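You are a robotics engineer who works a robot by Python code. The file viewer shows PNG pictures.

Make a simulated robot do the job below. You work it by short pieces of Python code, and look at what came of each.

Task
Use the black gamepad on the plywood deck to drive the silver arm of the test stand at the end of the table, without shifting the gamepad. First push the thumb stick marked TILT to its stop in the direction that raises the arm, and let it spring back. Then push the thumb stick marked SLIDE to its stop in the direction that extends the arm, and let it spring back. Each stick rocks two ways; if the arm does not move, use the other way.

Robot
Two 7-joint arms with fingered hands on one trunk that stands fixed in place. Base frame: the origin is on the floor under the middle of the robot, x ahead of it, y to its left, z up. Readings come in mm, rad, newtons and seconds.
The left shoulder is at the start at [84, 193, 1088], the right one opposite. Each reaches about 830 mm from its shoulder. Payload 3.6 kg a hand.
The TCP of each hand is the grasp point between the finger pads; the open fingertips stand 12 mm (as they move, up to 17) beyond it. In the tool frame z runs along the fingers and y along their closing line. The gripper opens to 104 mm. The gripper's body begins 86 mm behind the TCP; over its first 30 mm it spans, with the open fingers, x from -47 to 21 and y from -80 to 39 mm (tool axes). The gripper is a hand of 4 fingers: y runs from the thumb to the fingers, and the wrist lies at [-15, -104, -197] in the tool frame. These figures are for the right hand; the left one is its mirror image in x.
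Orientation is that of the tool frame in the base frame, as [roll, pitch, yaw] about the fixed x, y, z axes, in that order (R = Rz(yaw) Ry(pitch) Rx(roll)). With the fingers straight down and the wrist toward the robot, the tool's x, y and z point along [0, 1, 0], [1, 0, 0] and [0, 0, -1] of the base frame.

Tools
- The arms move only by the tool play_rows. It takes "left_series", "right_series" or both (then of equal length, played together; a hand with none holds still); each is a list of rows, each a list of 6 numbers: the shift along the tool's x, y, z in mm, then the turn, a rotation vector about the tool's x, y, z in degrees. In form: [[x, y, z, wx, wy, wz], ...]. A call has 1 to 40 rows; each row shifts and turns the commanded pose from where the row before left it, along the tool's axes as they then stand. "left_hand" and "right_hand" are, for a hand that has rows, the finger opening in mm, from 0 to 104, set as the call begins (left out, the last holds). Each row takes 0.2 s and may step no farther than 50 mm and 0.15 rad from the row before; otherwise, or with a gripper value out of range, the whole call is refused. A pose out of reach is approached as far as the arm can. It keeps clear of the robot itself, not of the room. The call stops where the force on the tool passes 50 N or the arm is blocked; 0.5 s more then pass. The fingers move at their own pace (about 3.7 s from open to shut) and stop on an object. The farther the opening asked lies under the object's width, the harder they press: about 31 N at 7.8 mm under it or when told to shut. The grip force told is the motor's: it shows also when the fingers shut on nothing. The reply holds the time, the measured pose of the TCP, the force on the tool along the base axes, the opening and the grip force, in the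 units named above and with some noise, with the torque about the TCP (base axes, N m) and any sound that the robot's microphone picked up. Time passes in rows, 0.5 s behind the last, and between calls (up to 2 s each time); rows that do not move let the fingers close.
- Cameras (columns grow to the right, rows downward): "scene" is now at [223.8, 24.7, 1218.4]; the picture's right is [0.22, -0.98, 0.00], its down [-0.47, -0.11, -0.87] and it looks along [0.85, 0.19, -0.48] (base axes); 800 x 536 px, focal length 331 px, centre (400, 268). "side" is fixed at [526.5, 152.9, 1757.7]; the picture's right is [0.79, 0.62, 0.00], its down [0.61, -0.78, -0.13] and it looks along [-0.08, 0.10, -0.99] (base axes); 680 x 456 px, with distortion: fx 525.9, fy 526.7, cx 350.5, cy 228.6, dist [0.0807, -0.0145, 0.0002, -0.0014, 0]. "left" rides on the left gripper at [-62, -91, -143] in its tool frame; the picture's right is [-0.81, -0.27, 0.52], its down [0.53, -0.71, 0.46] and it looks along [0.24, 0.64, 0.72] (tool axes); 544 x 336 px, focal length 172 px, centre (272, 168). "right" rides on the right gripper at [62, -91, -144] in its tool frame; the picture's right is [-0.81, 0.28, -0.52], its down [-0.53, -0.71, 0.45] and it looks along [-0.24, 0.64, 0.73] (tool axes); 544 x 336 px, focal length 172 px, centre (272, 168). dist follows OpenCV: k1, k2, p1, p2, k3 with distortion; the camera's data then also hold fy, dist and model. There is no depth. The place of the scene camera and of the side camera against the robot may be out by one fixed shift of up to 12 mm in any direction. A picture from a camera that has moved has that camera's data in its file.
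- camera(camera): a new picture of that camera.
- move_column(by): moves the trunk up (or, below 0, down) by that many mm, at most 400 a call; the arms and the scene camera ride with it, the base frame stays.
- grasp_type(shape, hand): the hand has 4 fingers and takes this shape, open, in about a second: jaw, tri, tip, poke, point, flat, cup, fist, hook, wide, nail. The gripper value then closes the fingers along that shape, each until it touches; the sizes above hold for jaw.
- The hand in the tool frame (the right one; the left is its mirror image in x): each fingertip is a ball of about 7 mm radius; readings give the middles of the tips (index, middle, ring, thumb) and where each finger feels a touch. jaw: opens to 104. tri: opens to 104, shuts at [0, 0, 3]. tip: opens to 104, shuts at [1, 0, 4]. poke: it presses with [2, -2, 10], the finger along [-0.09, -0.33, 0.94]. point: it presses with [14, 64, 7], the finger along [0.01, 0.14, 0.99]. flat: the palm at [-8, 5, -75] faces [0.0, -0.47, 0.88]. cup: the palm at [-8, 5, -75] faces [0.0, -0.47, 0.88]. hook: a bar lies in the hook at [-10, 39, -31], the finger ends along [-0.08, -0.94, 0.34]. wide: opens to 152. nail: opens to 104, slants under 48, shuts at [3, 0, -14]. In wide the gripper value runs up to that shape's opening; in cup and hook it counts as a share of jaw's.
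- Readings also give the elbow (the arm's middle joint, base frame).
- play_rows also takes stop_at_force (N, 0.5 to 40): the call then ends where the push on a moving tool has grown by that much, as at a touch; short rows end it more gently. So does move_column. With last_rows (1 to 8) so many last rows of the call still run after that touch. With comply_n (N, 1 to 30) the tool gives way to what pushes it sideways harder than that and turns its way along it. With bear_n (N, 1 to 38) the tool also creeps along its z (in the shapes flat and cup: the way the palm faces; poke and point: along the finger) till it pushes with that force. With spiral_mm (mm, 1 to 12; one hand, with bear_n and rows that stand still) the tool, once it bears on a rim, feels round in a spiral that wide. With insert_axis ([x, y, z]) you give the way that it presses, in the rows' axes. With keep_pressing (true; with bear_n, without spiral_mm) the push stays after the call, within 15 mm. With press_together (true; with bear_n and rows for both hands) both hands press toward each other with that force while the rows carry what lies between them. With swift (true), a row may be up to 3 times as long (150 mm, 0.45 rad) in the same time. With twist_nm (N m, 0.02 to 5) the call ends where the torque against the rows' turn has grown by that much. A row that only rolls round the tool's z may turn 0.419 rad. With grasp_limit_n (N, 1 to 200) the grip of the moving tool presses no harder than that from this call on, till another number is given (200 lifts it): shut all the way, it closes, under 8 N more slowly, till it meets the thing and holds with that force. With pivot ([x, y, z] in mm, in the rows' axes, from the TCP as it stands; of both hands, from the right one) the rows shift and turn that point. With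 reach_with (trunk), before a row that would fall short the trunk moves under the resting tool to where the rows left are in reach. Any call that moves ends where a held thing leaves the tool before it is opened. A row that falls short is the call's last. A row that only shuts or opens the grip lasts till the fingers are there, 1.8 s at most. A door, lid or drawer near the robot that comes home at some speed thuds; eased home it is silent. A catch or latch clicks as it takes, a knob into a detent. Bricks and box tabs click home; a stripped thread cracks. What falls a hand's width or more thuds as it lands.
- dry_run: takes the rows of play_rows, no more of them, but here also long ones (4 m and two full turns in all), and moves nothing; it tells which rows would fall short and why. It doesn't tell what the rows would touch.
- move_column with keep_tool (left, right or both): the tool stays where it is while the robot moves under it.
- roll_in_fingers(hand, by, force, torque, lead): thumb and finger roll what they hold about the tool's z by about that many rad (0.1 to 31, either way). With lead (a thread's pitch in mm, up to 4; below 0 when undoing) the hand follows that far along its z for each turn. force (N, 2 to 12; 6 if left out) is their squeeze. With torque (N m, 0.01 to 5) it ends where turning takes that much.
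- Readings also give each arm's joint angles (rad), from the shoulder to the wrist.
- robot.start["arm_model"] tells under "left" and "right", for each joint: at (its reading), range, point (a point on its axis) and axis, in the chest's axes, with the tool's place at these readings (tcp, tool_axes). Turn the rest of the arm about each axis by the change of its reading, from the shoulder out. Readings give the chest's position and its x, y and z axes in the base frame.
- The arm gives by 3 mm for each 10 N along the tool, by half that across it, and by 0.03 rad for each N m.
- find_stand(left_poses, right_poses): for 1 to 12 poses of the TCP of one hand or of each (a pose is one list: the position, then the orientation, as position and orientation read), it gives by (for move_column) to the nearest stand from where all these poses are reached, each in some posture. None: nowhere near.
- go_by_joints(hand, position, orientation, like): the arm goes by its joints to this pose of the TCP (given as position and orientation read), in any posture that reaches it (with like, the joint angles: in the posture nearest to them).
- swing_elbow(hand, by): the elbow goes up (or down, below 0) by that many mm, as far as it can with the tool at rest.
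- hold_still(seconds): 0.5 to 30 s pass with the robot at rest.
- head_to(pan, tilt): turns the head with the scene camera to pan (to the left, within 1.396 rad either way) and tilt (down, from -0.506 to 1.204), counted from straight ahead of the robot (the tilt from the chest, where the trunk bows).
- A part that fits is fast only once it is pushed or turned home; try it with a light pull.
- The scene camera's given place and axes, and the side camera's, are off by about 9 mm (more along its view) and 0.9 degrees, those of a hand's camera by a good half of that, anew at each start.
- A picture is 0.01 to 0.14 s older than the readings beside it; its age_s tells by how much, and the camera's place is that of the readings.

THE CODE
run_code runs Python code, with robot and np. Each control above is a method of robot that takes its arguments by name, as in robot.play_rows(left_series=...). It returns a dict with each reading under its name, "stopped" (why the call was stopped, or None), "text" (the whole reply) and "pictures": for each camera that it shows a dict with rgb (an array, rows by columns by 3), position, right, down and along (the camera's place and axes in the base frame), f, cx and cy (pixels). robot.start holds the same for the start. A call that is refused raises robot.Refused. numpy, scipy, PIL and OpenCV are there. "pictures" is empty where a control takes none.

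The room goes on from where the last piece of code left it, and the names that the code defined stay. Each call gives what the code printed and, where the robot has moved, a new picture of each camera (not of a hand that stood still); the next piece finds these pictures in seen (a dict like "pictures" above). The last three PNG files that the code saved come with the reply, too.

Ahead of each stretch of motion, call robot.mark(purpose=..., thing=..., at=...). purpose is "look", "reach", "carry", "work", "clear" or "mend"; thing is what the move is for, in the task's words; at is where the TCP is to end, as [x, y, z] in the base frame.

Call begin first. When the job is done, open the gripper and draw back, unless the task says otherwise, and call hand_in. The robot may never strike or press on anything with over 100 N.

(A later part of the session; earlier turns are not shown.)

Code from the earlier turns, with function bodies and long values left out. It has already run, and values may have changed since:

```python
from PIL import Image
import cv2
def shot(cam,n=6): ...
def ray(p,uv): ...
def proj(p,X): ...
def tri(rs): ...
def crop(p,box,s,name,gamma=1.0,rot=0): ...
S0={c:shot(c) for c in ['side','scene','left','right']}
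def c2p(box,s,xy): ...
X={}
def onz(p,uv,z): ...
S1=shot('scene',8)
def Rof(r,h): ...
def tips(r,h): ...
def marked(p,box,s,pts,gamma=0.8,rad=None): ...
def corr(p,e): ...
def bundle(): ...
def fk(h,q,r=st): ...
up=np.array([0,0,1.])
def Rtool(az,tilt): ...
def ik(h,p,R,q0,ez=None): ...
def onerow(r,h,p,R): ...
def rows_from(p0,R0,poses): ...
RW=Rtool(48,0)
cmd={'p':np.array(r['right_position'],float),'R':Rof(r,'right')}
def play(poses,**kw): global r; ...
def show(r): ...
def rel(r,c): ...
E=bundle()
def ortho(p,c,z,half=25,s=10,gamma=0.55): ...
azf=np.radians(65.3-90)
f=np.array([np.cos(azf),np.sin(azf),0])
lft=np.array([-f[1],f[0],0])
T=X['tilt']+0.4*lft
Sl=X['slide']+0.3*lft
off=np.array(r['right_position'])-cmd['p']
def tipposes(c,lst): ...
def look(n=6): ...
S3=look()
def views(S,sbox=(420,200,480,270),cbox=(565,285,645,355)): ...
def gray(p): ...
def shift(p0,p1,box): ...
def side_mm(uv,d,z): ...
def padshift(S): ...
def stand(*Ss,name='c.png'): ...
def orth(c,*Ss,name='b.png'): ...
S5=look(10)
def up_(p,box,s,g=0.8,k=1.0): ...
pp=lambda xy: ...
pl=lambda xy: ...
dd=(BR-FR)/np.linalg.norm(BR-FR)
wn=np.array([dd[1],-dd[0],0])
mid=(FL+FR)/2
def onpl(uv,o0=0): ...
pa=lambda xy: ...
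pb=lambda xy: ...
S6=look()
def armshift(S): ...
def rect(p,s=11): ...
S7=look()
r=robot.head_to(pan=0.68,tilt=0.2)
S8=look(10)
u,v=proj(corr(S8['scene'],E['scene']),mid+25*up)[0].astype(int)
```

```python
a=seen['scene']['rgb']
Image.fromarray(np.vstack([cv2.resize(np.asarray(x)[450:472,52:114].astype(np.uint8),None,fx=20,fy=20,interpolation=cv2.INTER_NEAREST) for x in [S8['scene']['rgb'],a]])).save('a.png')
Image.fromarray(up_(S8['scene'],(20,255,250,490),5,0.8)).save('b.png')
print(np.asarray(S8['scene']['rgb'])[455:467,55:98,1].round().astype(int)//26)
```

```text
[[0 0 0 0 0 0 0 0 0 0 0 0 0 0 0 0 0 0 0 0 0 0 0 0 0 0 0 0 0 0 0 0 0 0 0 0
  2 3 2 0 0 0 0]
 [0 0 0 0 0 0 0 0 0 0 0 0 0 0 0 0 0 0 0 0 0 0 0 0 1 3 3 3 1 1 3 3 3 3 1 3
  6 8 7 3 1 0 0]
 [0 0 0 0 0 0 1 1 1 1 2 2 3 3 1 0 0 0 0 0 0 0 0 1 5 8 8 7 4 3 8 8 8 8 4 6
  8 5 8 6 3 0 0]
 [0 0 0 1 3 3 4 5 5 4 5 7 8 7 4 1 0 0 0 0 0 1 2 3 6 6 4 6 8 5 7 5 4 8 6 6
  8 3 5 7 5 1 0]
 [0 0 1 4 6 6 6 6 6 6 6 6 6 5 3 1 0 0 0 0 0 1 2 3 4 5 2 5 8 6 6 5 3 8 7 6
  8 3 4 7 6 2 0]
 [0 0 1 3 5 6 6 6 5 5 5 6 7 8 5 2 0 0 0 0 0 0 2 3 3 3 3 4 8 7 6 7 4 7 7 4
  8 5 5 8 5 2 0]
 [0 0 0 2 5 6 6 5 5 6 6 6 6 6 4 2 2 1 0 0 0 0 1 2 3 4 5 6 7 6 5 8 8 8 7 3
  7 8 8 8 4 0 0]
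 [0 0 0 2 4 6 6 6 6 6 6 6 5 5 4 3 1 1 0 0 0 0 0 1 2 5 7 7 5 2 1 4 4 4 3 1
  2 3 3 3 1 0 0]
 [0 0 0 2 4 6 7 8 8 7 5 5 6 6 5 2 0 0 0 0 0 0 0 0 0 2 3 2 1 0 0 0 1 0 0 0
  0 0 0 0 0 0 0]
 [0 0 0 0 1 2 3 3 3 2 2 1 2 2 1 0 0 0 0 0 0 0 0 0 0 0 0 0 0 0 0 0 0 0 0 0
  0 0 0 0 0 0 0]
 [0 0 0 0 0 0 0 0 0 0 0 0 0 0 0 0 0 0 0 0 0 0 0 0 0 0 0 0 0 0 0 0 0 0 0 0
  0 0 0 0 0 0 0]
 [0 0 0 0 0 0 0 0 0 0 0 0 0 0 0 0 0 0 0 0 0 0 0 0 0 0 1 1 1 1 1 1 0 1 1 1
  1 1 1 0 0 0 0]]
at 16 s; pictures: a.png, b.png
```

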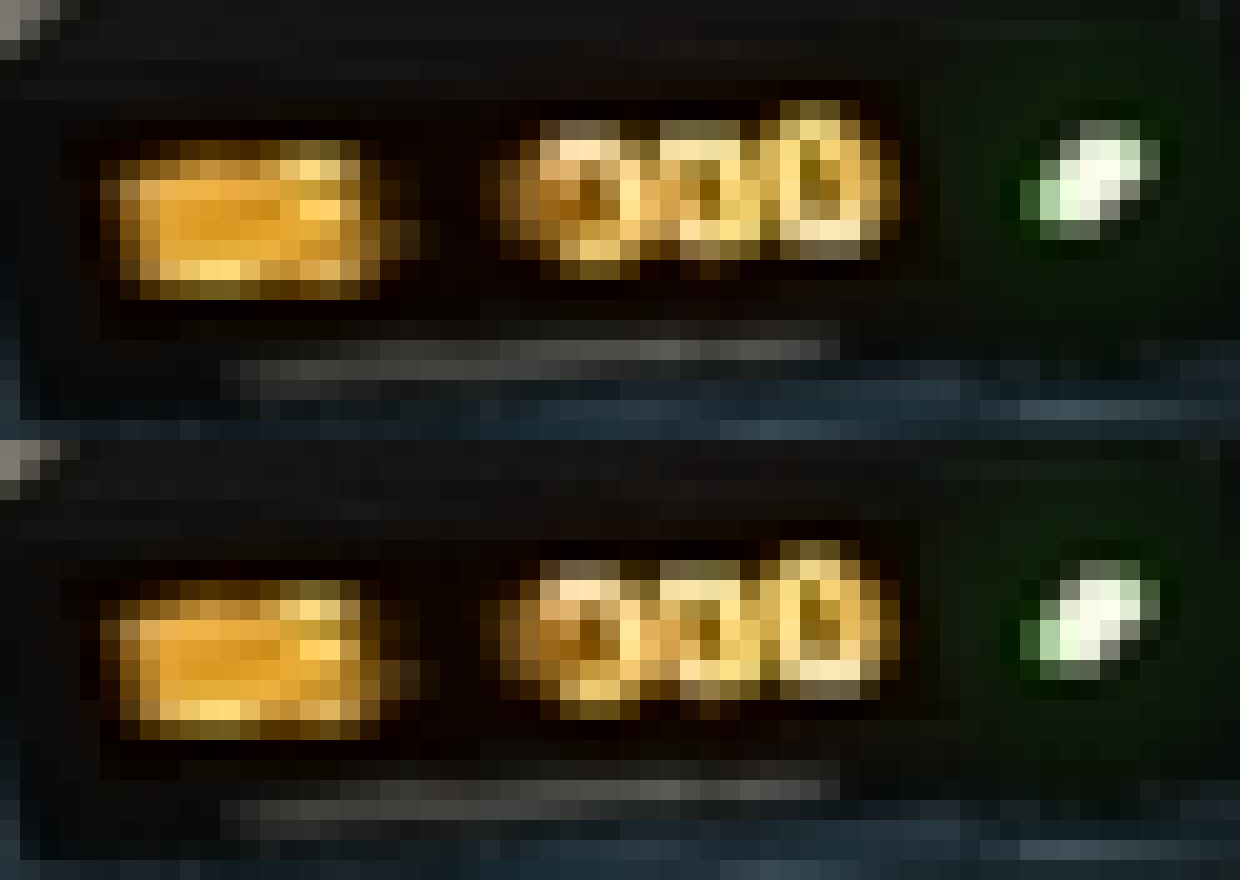

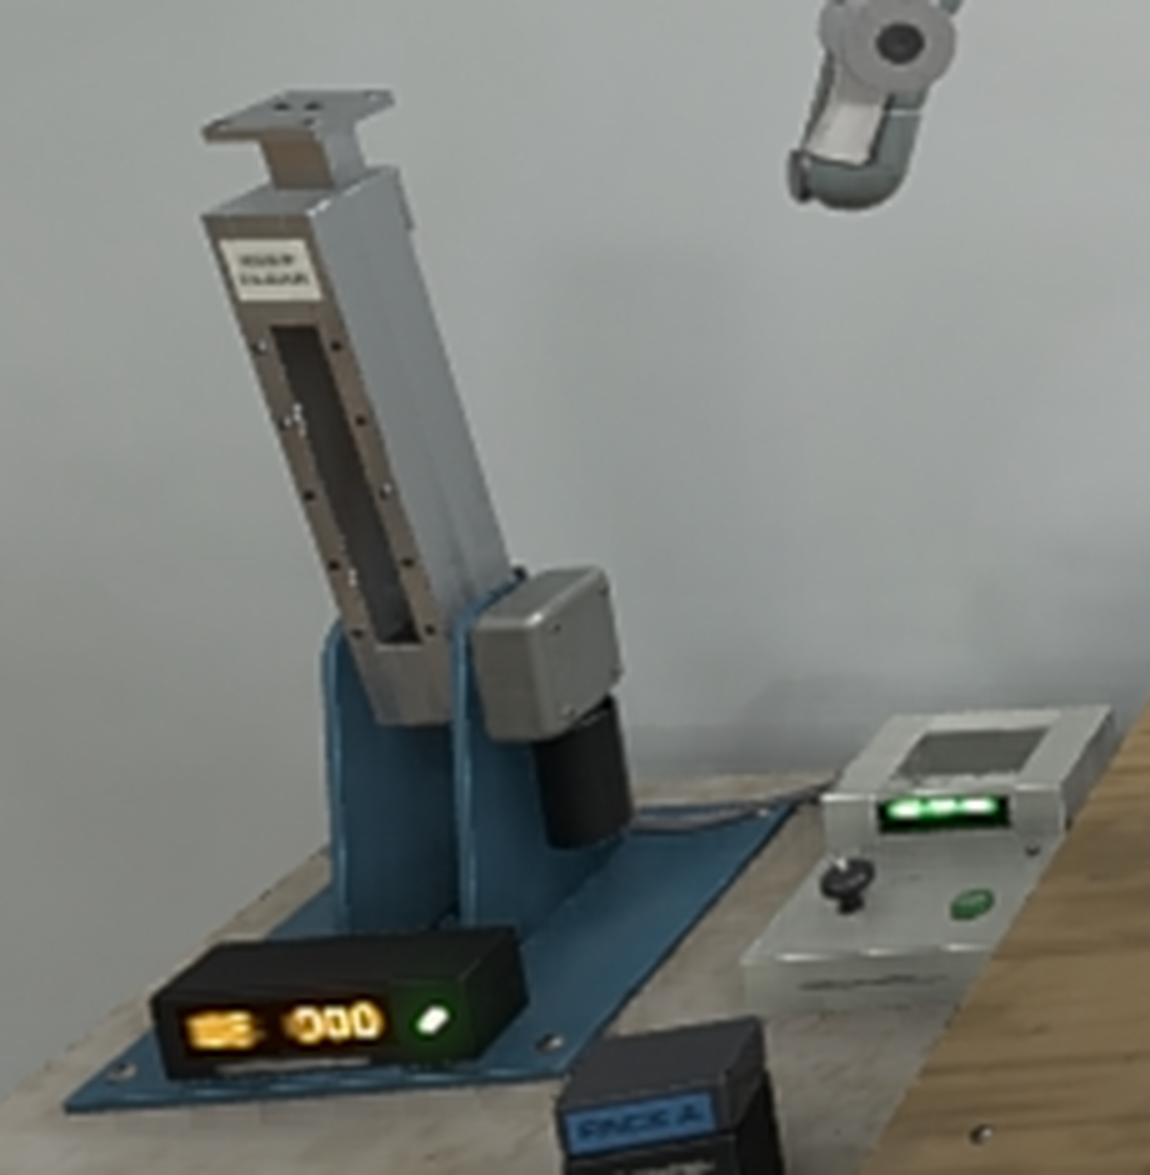

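```python
Bs={'side':S8['side'],'scene':S8['scene']}
def pad2(S,B):
    a=side_mm((444,207),shift(B['side'],S['side'],(433,197,458,213)),900)
    ref=shift(B['scene'],S['scene'],(350,460,385,503))
    return a,(shift(B['scene'],S['scene'],(391,430,416,459))-ref).round(2),(shift(B['scene'],S['scene'],(434,503,468,533))-ref).round(2)
def nudge(steps,still=0,**kw):
    p=cmd['p'].copy(); poses=[]
    for a,b,h in steps:
        p=p+a*f+b*lft+h*up; poses.append((p,cmd['R']))
    return play(poses+[poses[-1]]*still,**kw)
def extra(r): return [l for l in r['text'].split('\n') if not l.startswith(('left_','right','time_s','trunk','chest','head'))]
robot.mark(purpose='work',thing='thumb stick marked TILT',at=list(map(float,np.array(r['right_position'])+6*f)))
hist=[]
for stp in [(1.5,-.3,.45),(1.5,-.3,.35)]:
    nudge([stp],still=3)
    S={c:shot(c,4) for c in ['side','scene']}; hist.append(S); ps=pad2(S,Bs)
    print(r['time_s'],rel(r,T),r['right_mean force'],r['right_gripper_width'],r['right_fingertips'][0],r.get('right_touch'),ps,extra(r))
    if abs(ps[0][0])>0.35: break
orth(X['tilt'],S8,*hist)
def stand2(*Ss,name='c.png'):
    Image.fromarray(np.vstack([np.hstack([up_(S['scene'],(0,220,160,485),3) for S in Ss]),np.hstack([up_(S['scene'],(53,448,101,472),10,1.3) for S in Ss])])).save(name)
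stand2(S8,*hist)
```

```text
17.0 [-7.4  2.6  2.4] [-0.87, 0.81, 0.06] 95.9 [13.7, 63.0, 0.9] [[8.8, 62.6, 0.7], None, None, None] (array([-0.  ,  0.01]), array([-0.02,  0.01]), array([-0.03,  0.1 ])) []
19.2 [-6.6  1.7  3.1] [-0.57, 0.62, -0.21] 95.9 [13.6, 62.1, 0.1] [[7.8, 62.8, 0.9], None, None, None] (array([-0.01, -0.  ]), array([-0.01, -0.  ]), array([-0.02,  0.12])) []
at 20 s; pictures: scene, side, b.png, c.png
```

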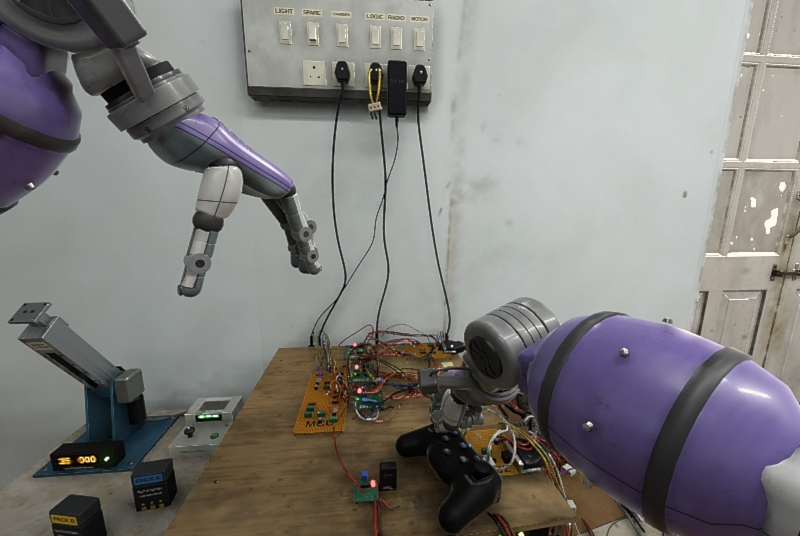

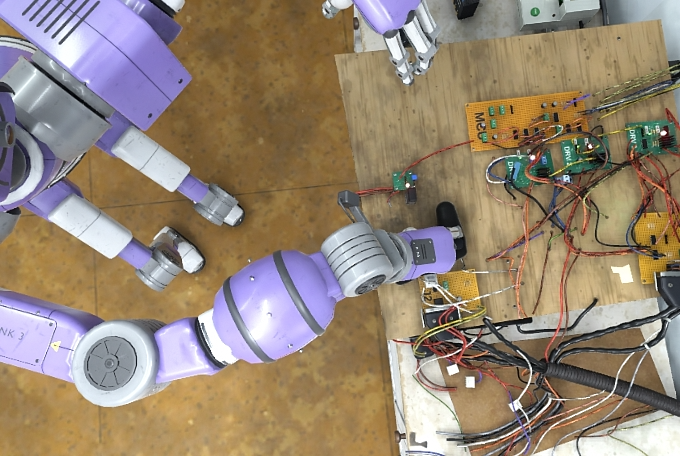

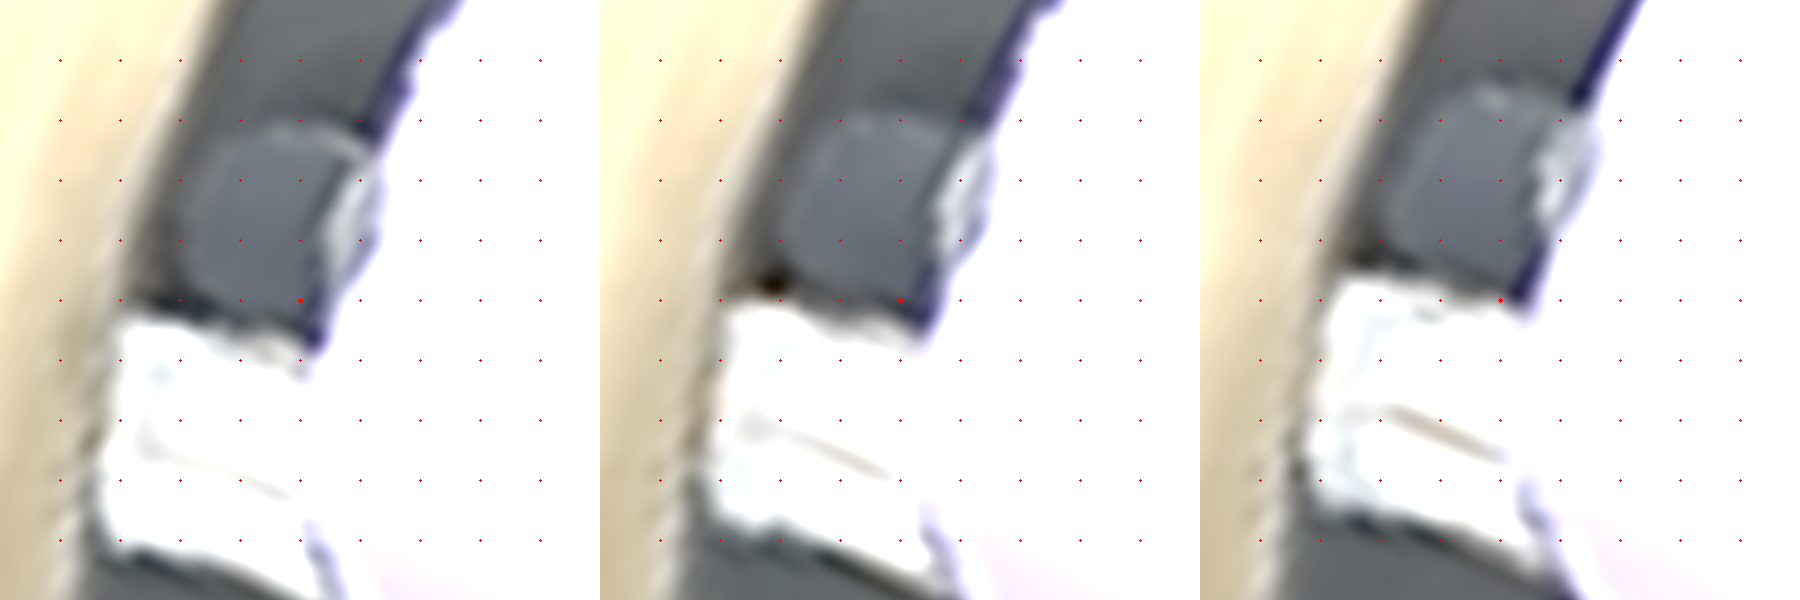

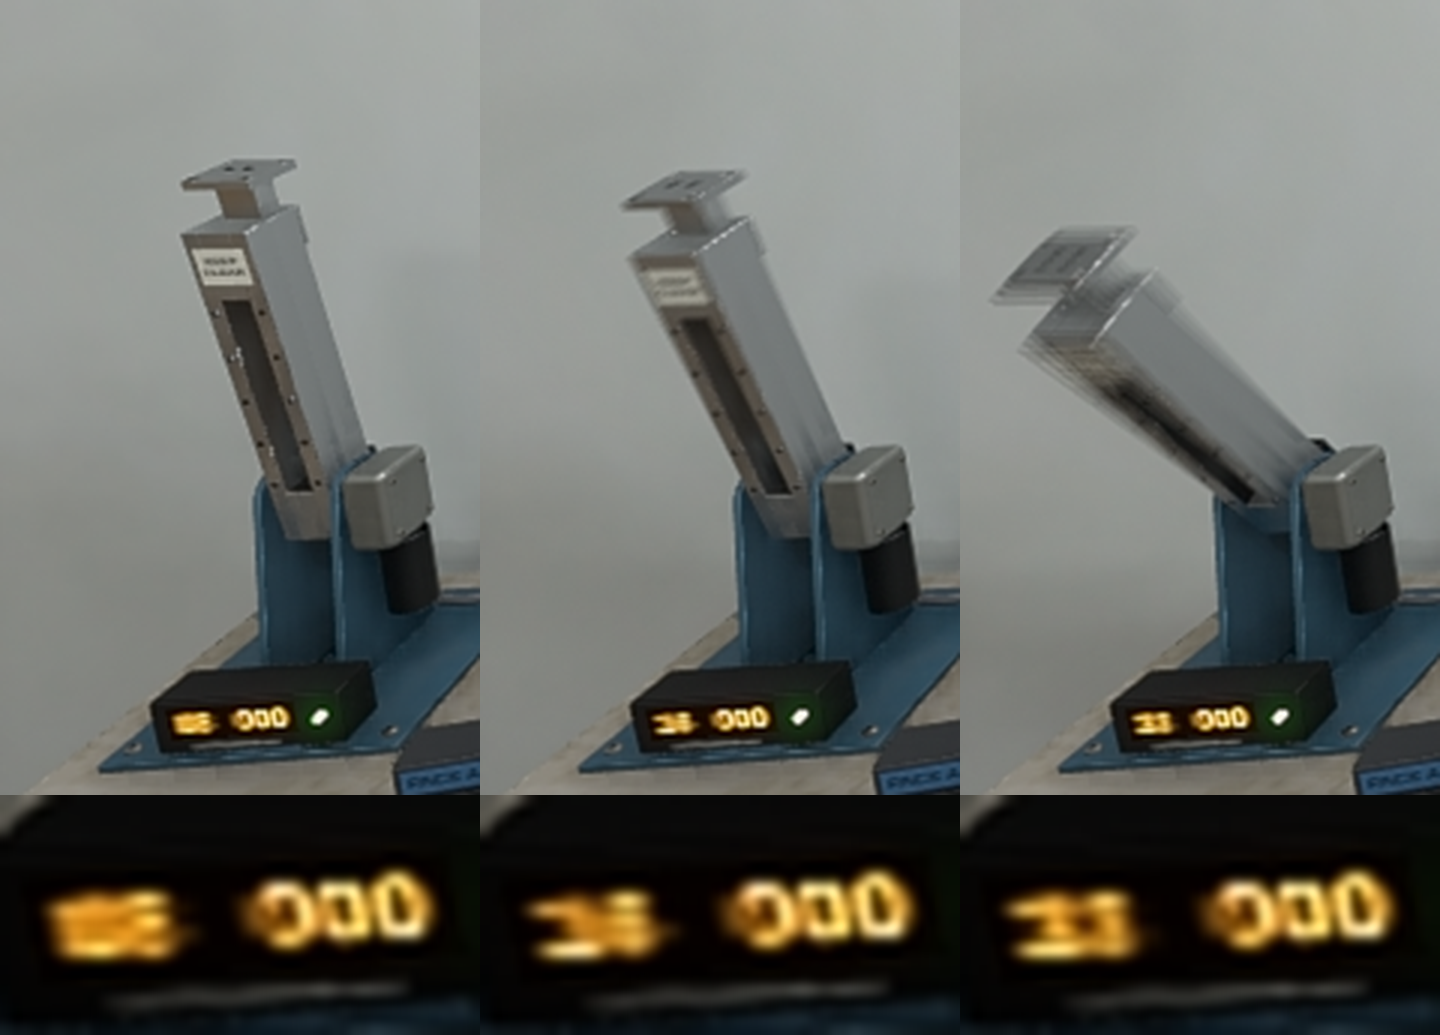

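```python
F0=np.array([-0.14,-0.05,0.12])
hist=[]
for stp in [(1.2,-.2,.2),(1.0,-.1,.1),(1.0,-.1,0),(0.8,0,0),(0.8,0,0),(0.8,0,-.1)]:
    nudge([stp],still=3)
    S={c:shot(c,2) for c in ['side','scene']}; hist.append(S); ps=pad2(S,Bs)
    Ff=-(np.array(r['right_mean force'])-F0)@f
    print(r['time_s'],rel(r,T),round(Ff,2),r['right_mean force'],r['right_gripper_width'],r['right_fingertips'][0],r.get('right_touch'),ps,extra(r))
    if abs(ps[0][0])>0.15 or Ff>1.9: break
orth(X['tilt'],*hist[-3:]); stand2(*hist[-3:])
```

```text
23.1 [-6.2  2.8  2.5] 0.88 [-0.81, 0.61, 0.15] 0.0 [14.8, 63.2, 1.0] [[8.2, 62.7, 1.9], None, None, None] (array([-0.06,  0.02]), array([-0.04,  0.02]), array([-0.07,  0.13])) []
24.8 [-5.2  2.3  4.3] 1.0 [-0.82, 0.86, 0.11] 96.0 [13.6, 62.0, 0.3] [[8.2, 61.3, 2.2], None, None, None] (array([-0.04, -0.06]), array([-0.05,  0.02]), array([-0.06,  0.15])) []
25.7 [-4.   1.5  3.7] 1.01 [-0.87, 0.77, 0.27] 96.0 [13.6, 62.0, 0.3] [[7.3, 61.1, 1.7], None, None, None] (array([-0.04, -0.05]), array([-0.05,  0.02]), array([-0.06,  0.14])) []
26.9 [-2.3  2.5  4.1] 1.38 [-1.12, 1.13, 0.44] 0.1 [12.7, 61.7, -0.3] [[8.5, 62.1, 2.2], None, None, None] (array([0.04, 0.13]), array([ 0.05, -0.47]), array([ 0.16, -0.3 ])) ['heard: thud']
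27.8 [-3.2  2.   5.9] 0.93 [-0.72, 0.91, 0.35] 0.1 [14.2, 62.6, -0.9] [[9.1, 62.3, 1.9], None, None, None] (array([-0.04, -0.09]), array([-0.02,  0.02]), array([-0.09,  0.12])) []
28.7 [-1.5  3.1  5.1] 1.7 [-1.72, 0.58, 1.02] 96.0 [14.2, 62.6, -0.9] [[7.8, 62.0, 2.6], None, None, None] (array([0.15, 0.4 ]), array([ 0.09, -0.79]), array([ 0.41, -1.09])) []
at 29 s; pictures: scene, right, side, b.png, c.png
```

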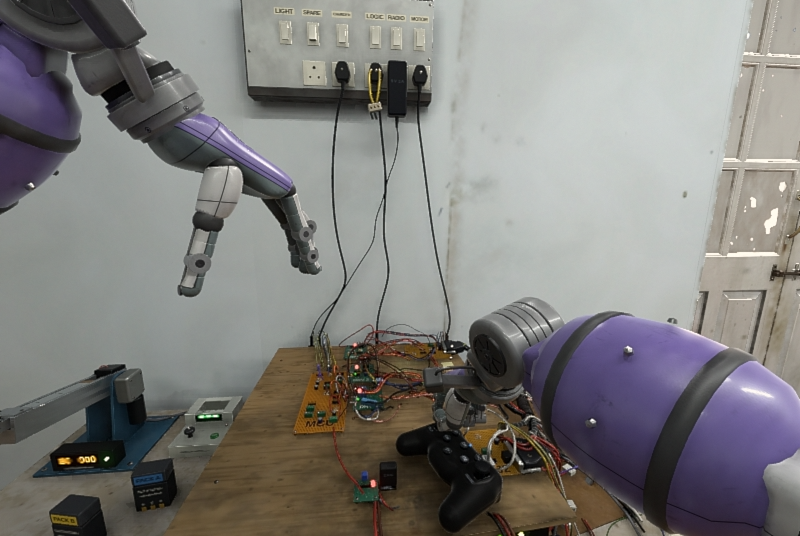

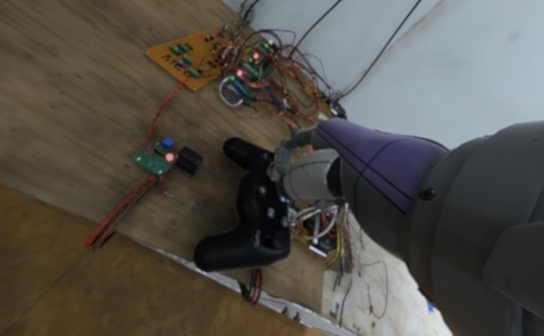

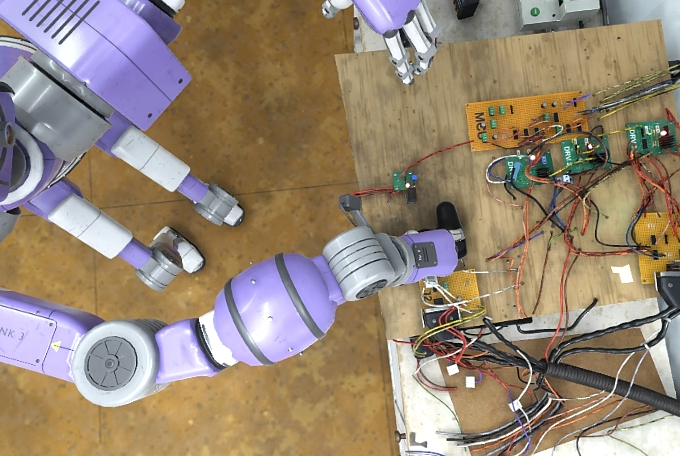

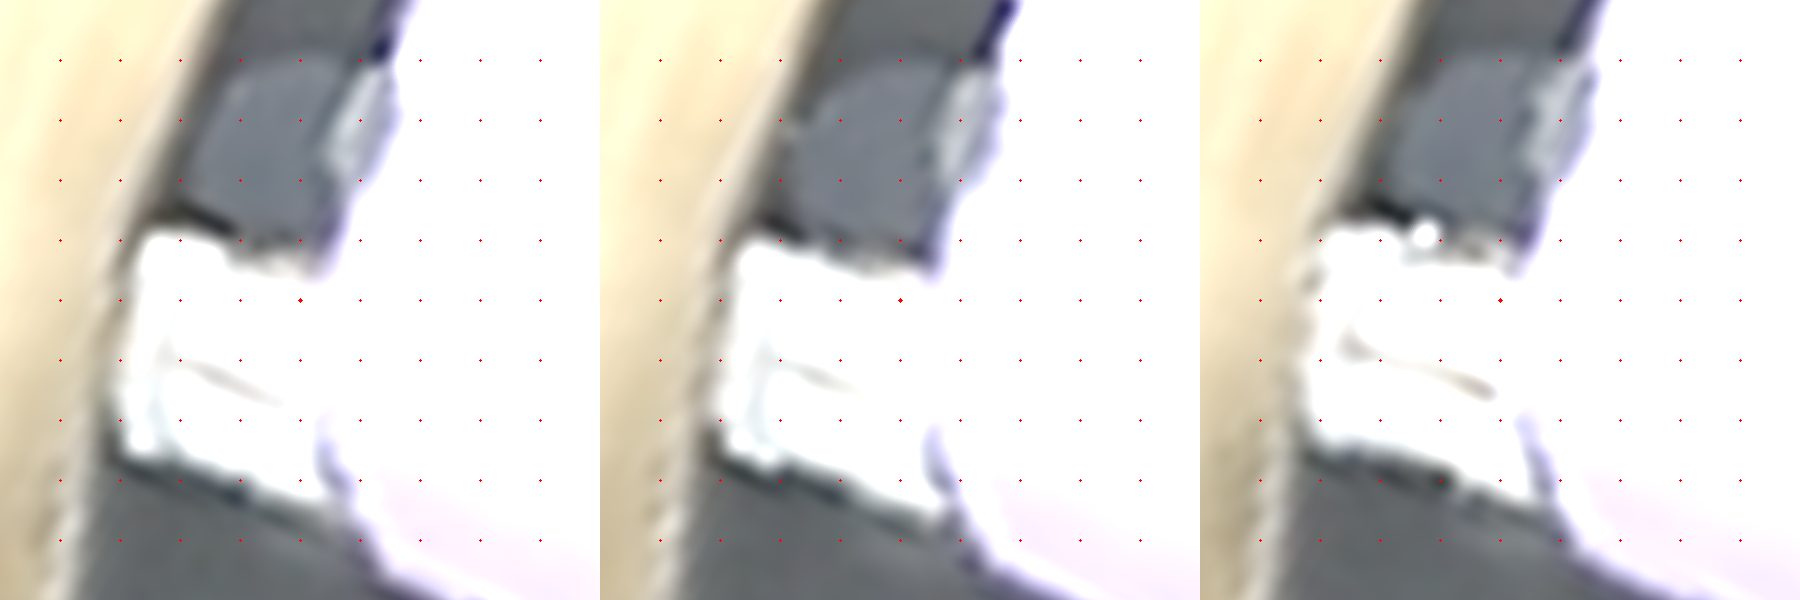

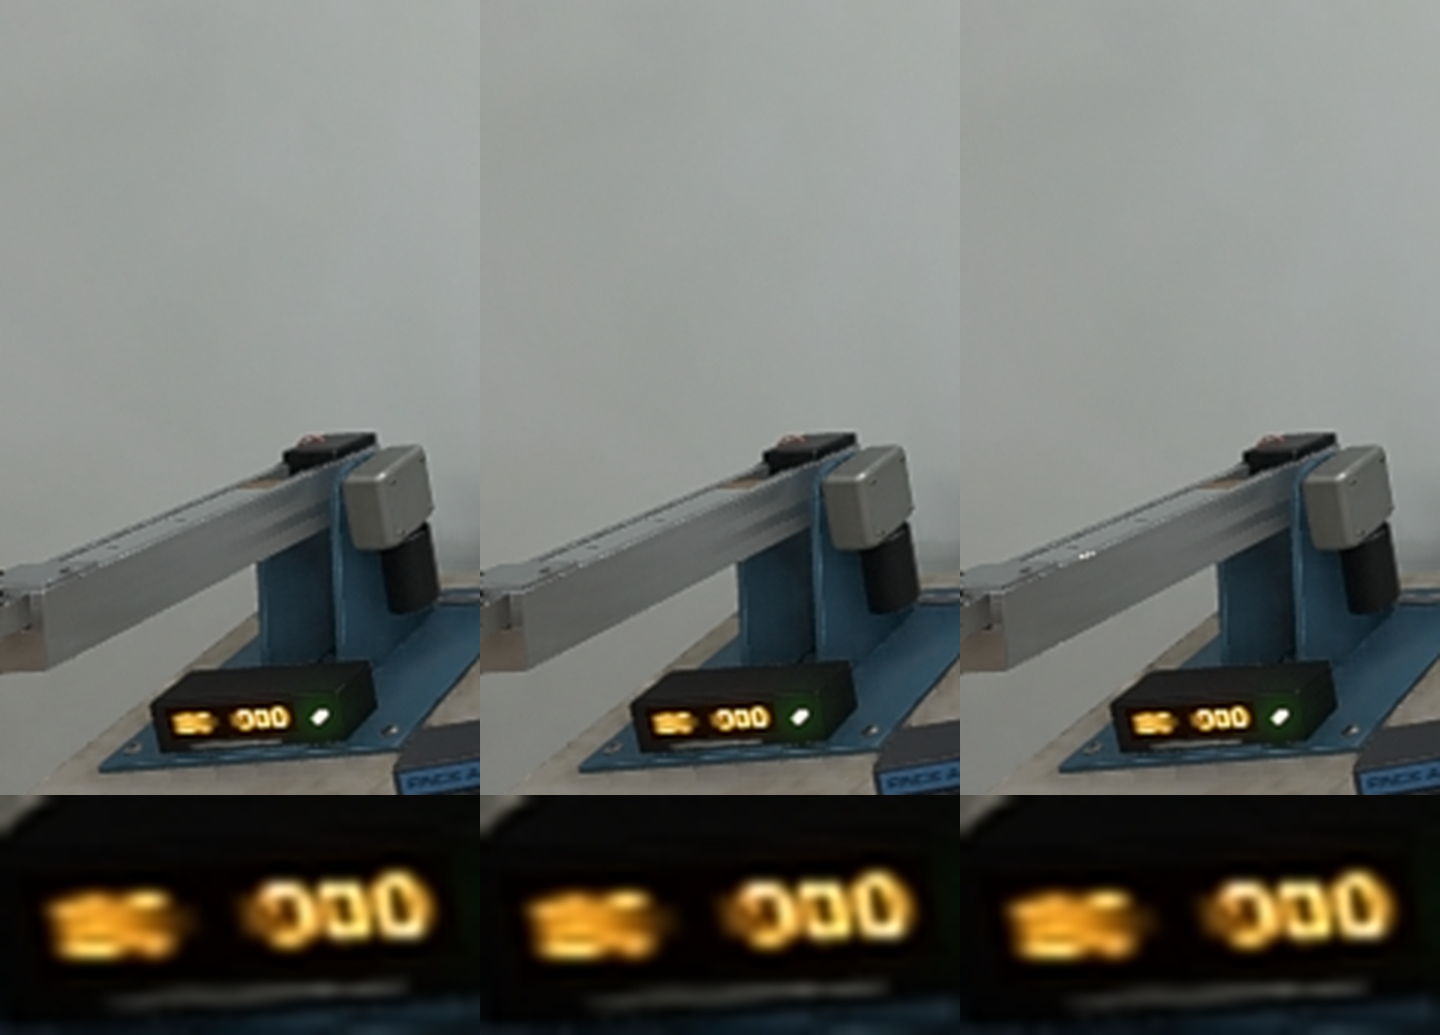

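```python
cmd_stop=cmd['p'].copy(); print('cmd at stop rel',np.round([(cmd['p']+off+RW@np.array([13.7,62.3,0.1])-T)@v for v in (f,lft,up)],1))
robot.mark(purpose='clear',thing='thumb stick marked TILT',at=list(map(float,np.array(r['right_position'])-14*f+11*up)))
nudge([(-2.5,0,0),(-3,0,-.2),(-3,0,-.4),(-3,0,-.4),(-2.5,0,2),(-.5,0,5),(0.5,0,5)],still=2)
show(r); print(rel(r,T))
S9=look(); print(pad2(S9,Bs)); orth(X['tilt'],S3,S9); stand2(hist[-1],S9)
Image.fromarray(cv2.resize(np.asarray(S9['scene']['rgb'])[450:472,52:114].astype(np.uint8),None,fx=20,fy=20,interpolation=cv2.INTER_NEAREST)).save('a.png')
```

```text
cmd at stop rel [-0.5  2.7  3.6]
time_s: 30.6
right_position: [559.2, 268.3, 939.9]
right_orientation: [-3.138, 0.002, 2.407]
right_force: [-0.2, -0.8, -0.8]
right_mean force: [0.0, -0.11, 0.12]
right_moment: [0.01, 0.0, 0.03]
right_gripper_width: 96.0
right_grasp_force: 0.0
right_shape: point
right_fingertips: [[14.0, 63.4, -0.2], [-10.2, -6.8, -58.3], [-24.8, -9.5, -62.8], [17.8, 31.0, -27.2]]
right_joint angles: [2.258, -0.281, -1.543, 0.932, -1.752, 1.037, -2.697]
right_elbow: [372.2, -79.7, 1116.7]
right joints allow a turn about the tool's z of: [0.349, -0.175]
trunk travel left (down, up): [-318.0, 218.0]
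chest position: [67.2, -0.4, 1098.9]
chest axes: [[0.8354, 0.0, -0.5496], [0.0, 1.0, 0.0], [0.5496, 0.0, 0.8354]]
head pan, tilt: [0.681, 0.199]
[-15.2   3.9  14.8]
(array([0.02, 0.01]), array([-0.01,  0.03]), array([0.04, 0.12]))
at 31 s; pictures: scene, right, side, b.png, c.png, a.png
```

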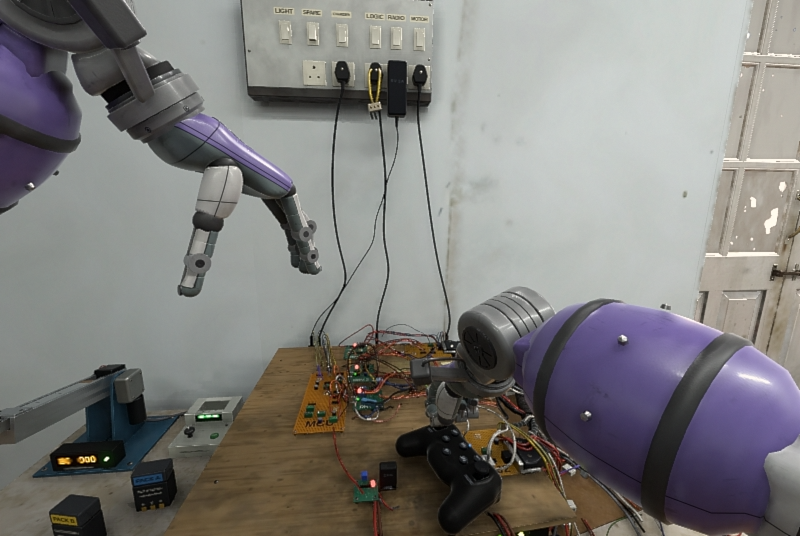

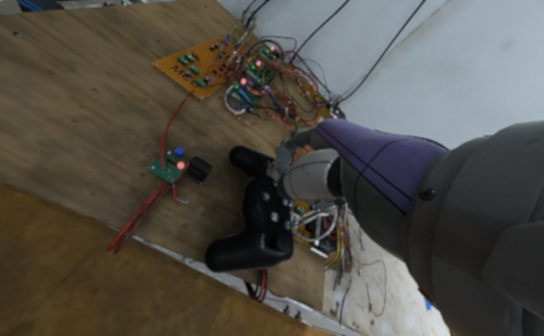

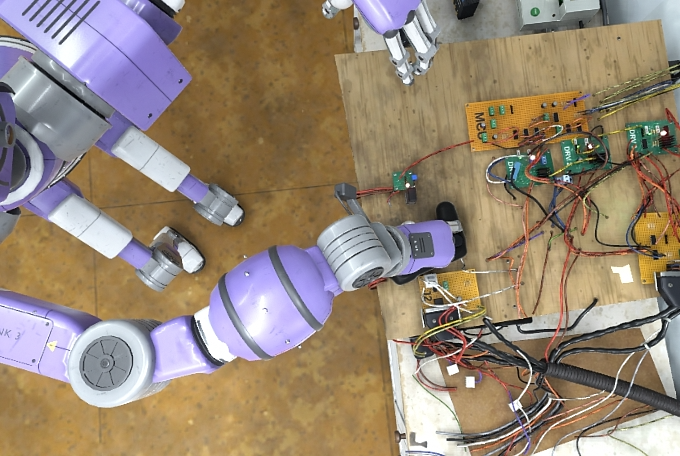

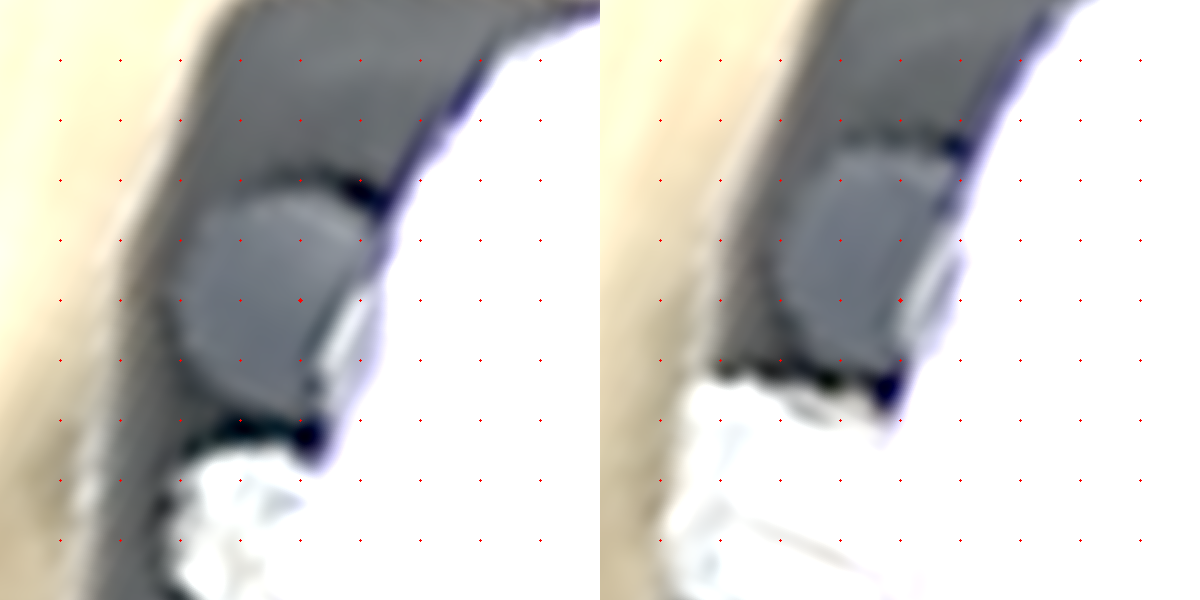

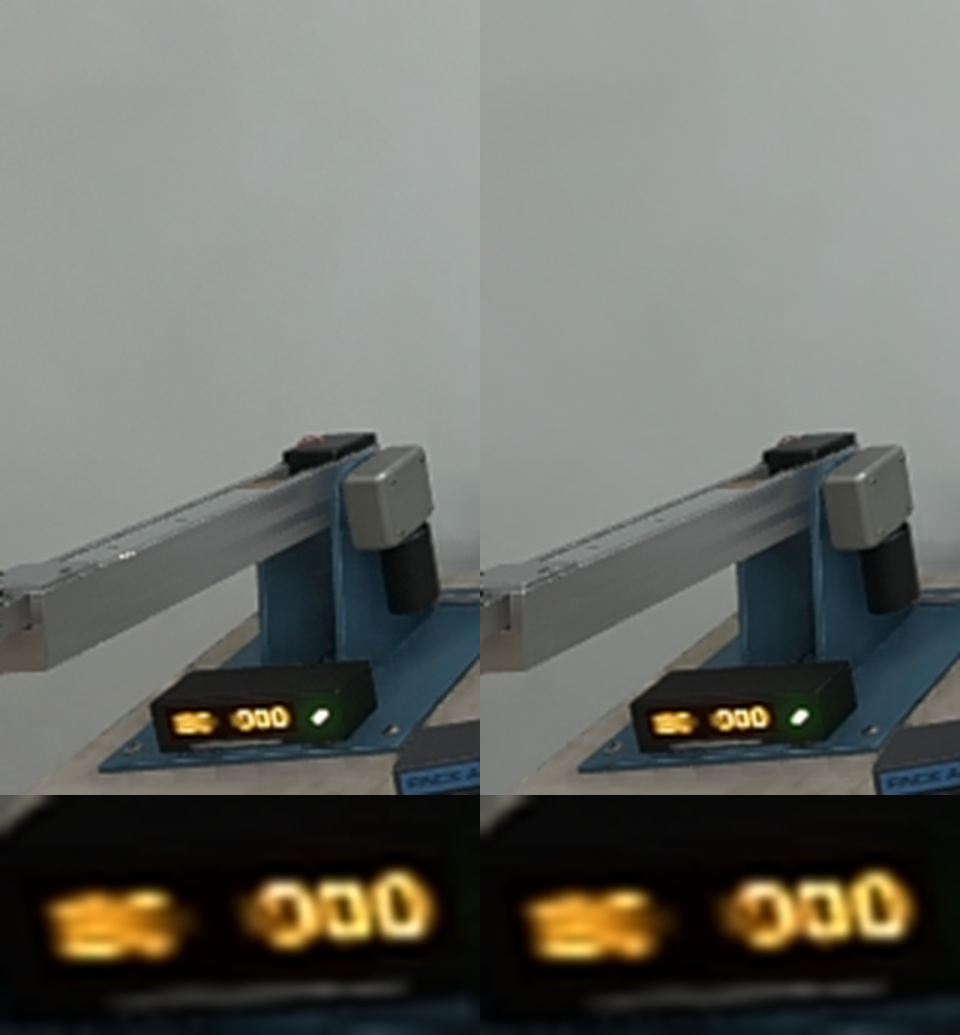

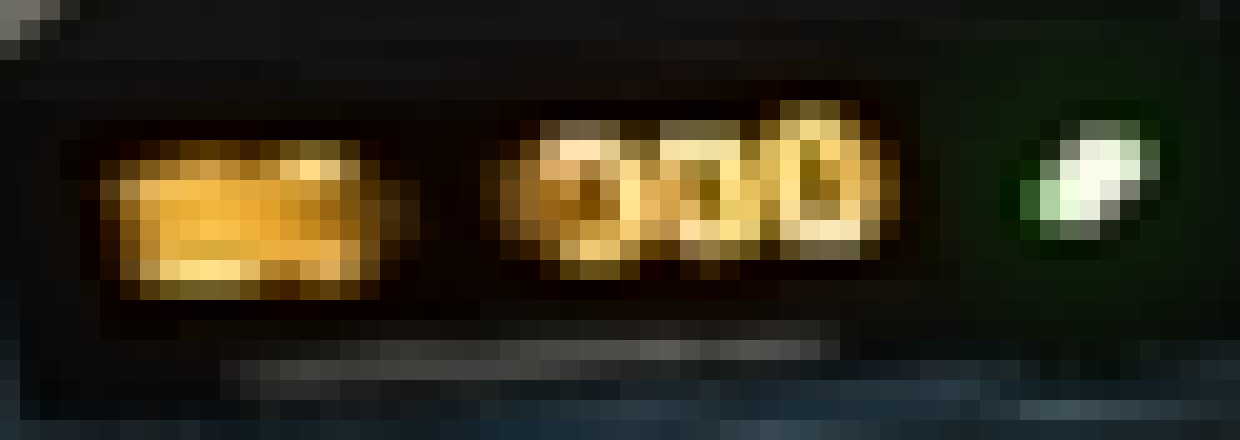

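```python
tp=np.array([13.7,62.4,0.1])
S2c=Sl-0.6*f-0.5*lft
a2=azf-np.radians(2); f2=np.array([np.cos(a2),np.sin(a2),0]); l2=np.array([-f2[1],f2[0],0])
off=np.array(r['right_position'])-cmd['p']; print('off',off.round(1))
t0=cmd['p']+off+RW@tp; t3=S2c-20*f2+2.3*l2+2.6*up
t1=t0-35*lft+5*up; t2=t3+25*up+5*lft
robot.mark(purpose='reach',thing='thumb stick marked SLIDE',at=list(map(float,t3-RW@tp)))
N=10; poses=[]
for i in range(1,N+1):
    s=0.5-0.5*np.cos(np.pi*i/N); t=(1-s)**3*t0+3*s*(1-s)**2*t1+3*s*s*(1-s)*t2+s**3*t3
    poses.append((t-RW@tp-off,RW))
play(poses+[poses[-1]]*3); show(r); print(rel(r,S2c))
S10=look(); print(pad2(S10,Bs))
views(S10,(375,225,435,295),(445,430,525,500)); orth(X['slide'],S0,S10,name='c.png')
```

```text
off [ 1.   0.4 -0.1]
time_s: 33.3
right_position: [513.1, 179.7, 927.1]
right_orientation: [-3.138, 0.002, 2.407]
right_force: [0.3, 0.2, 0.9]
right_mean force: [0.29, 0.27, 0.03]
right_moment: [0.05, 0.0, 0.03]
right_gripper_width: 96.0
right_grasp_force: 0.1
right_shape: point
right_fingertips: [[14.0, 63.4, -0.2], [-10.2, -6.8, -58.3], [-24.8, -9.5, -62.8], [17.8, 31.0, -27.2]]
right_joint angles: [2.271, 0.086, -1.592, 1.552, -1.873, 1.058, -2.4]
right_elbow: [394.7, -189.3, 1125.4]
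right joints allow a turn about the tool's z of: [1.396, -0.349]
trunk travel left (down, up): [-318.0, 218.0]
chest position: [67.2, -0.4, 1098.9]
chest axes: [[0.8354, 0.0, -0.5496], [0.0, 1.0, 0.0], [0.5496, 0.0, 0.8354]]
head pan, tilt: [0.681, 0.199]
[-19.6   4.3   2. ]
(array([-0.1 ,  0.36]), array([-0.09, -0.  ]), array([0.13, 0.09]))
at 33 s; pictures: scene, right, side, a.png, b.png, c.png
```

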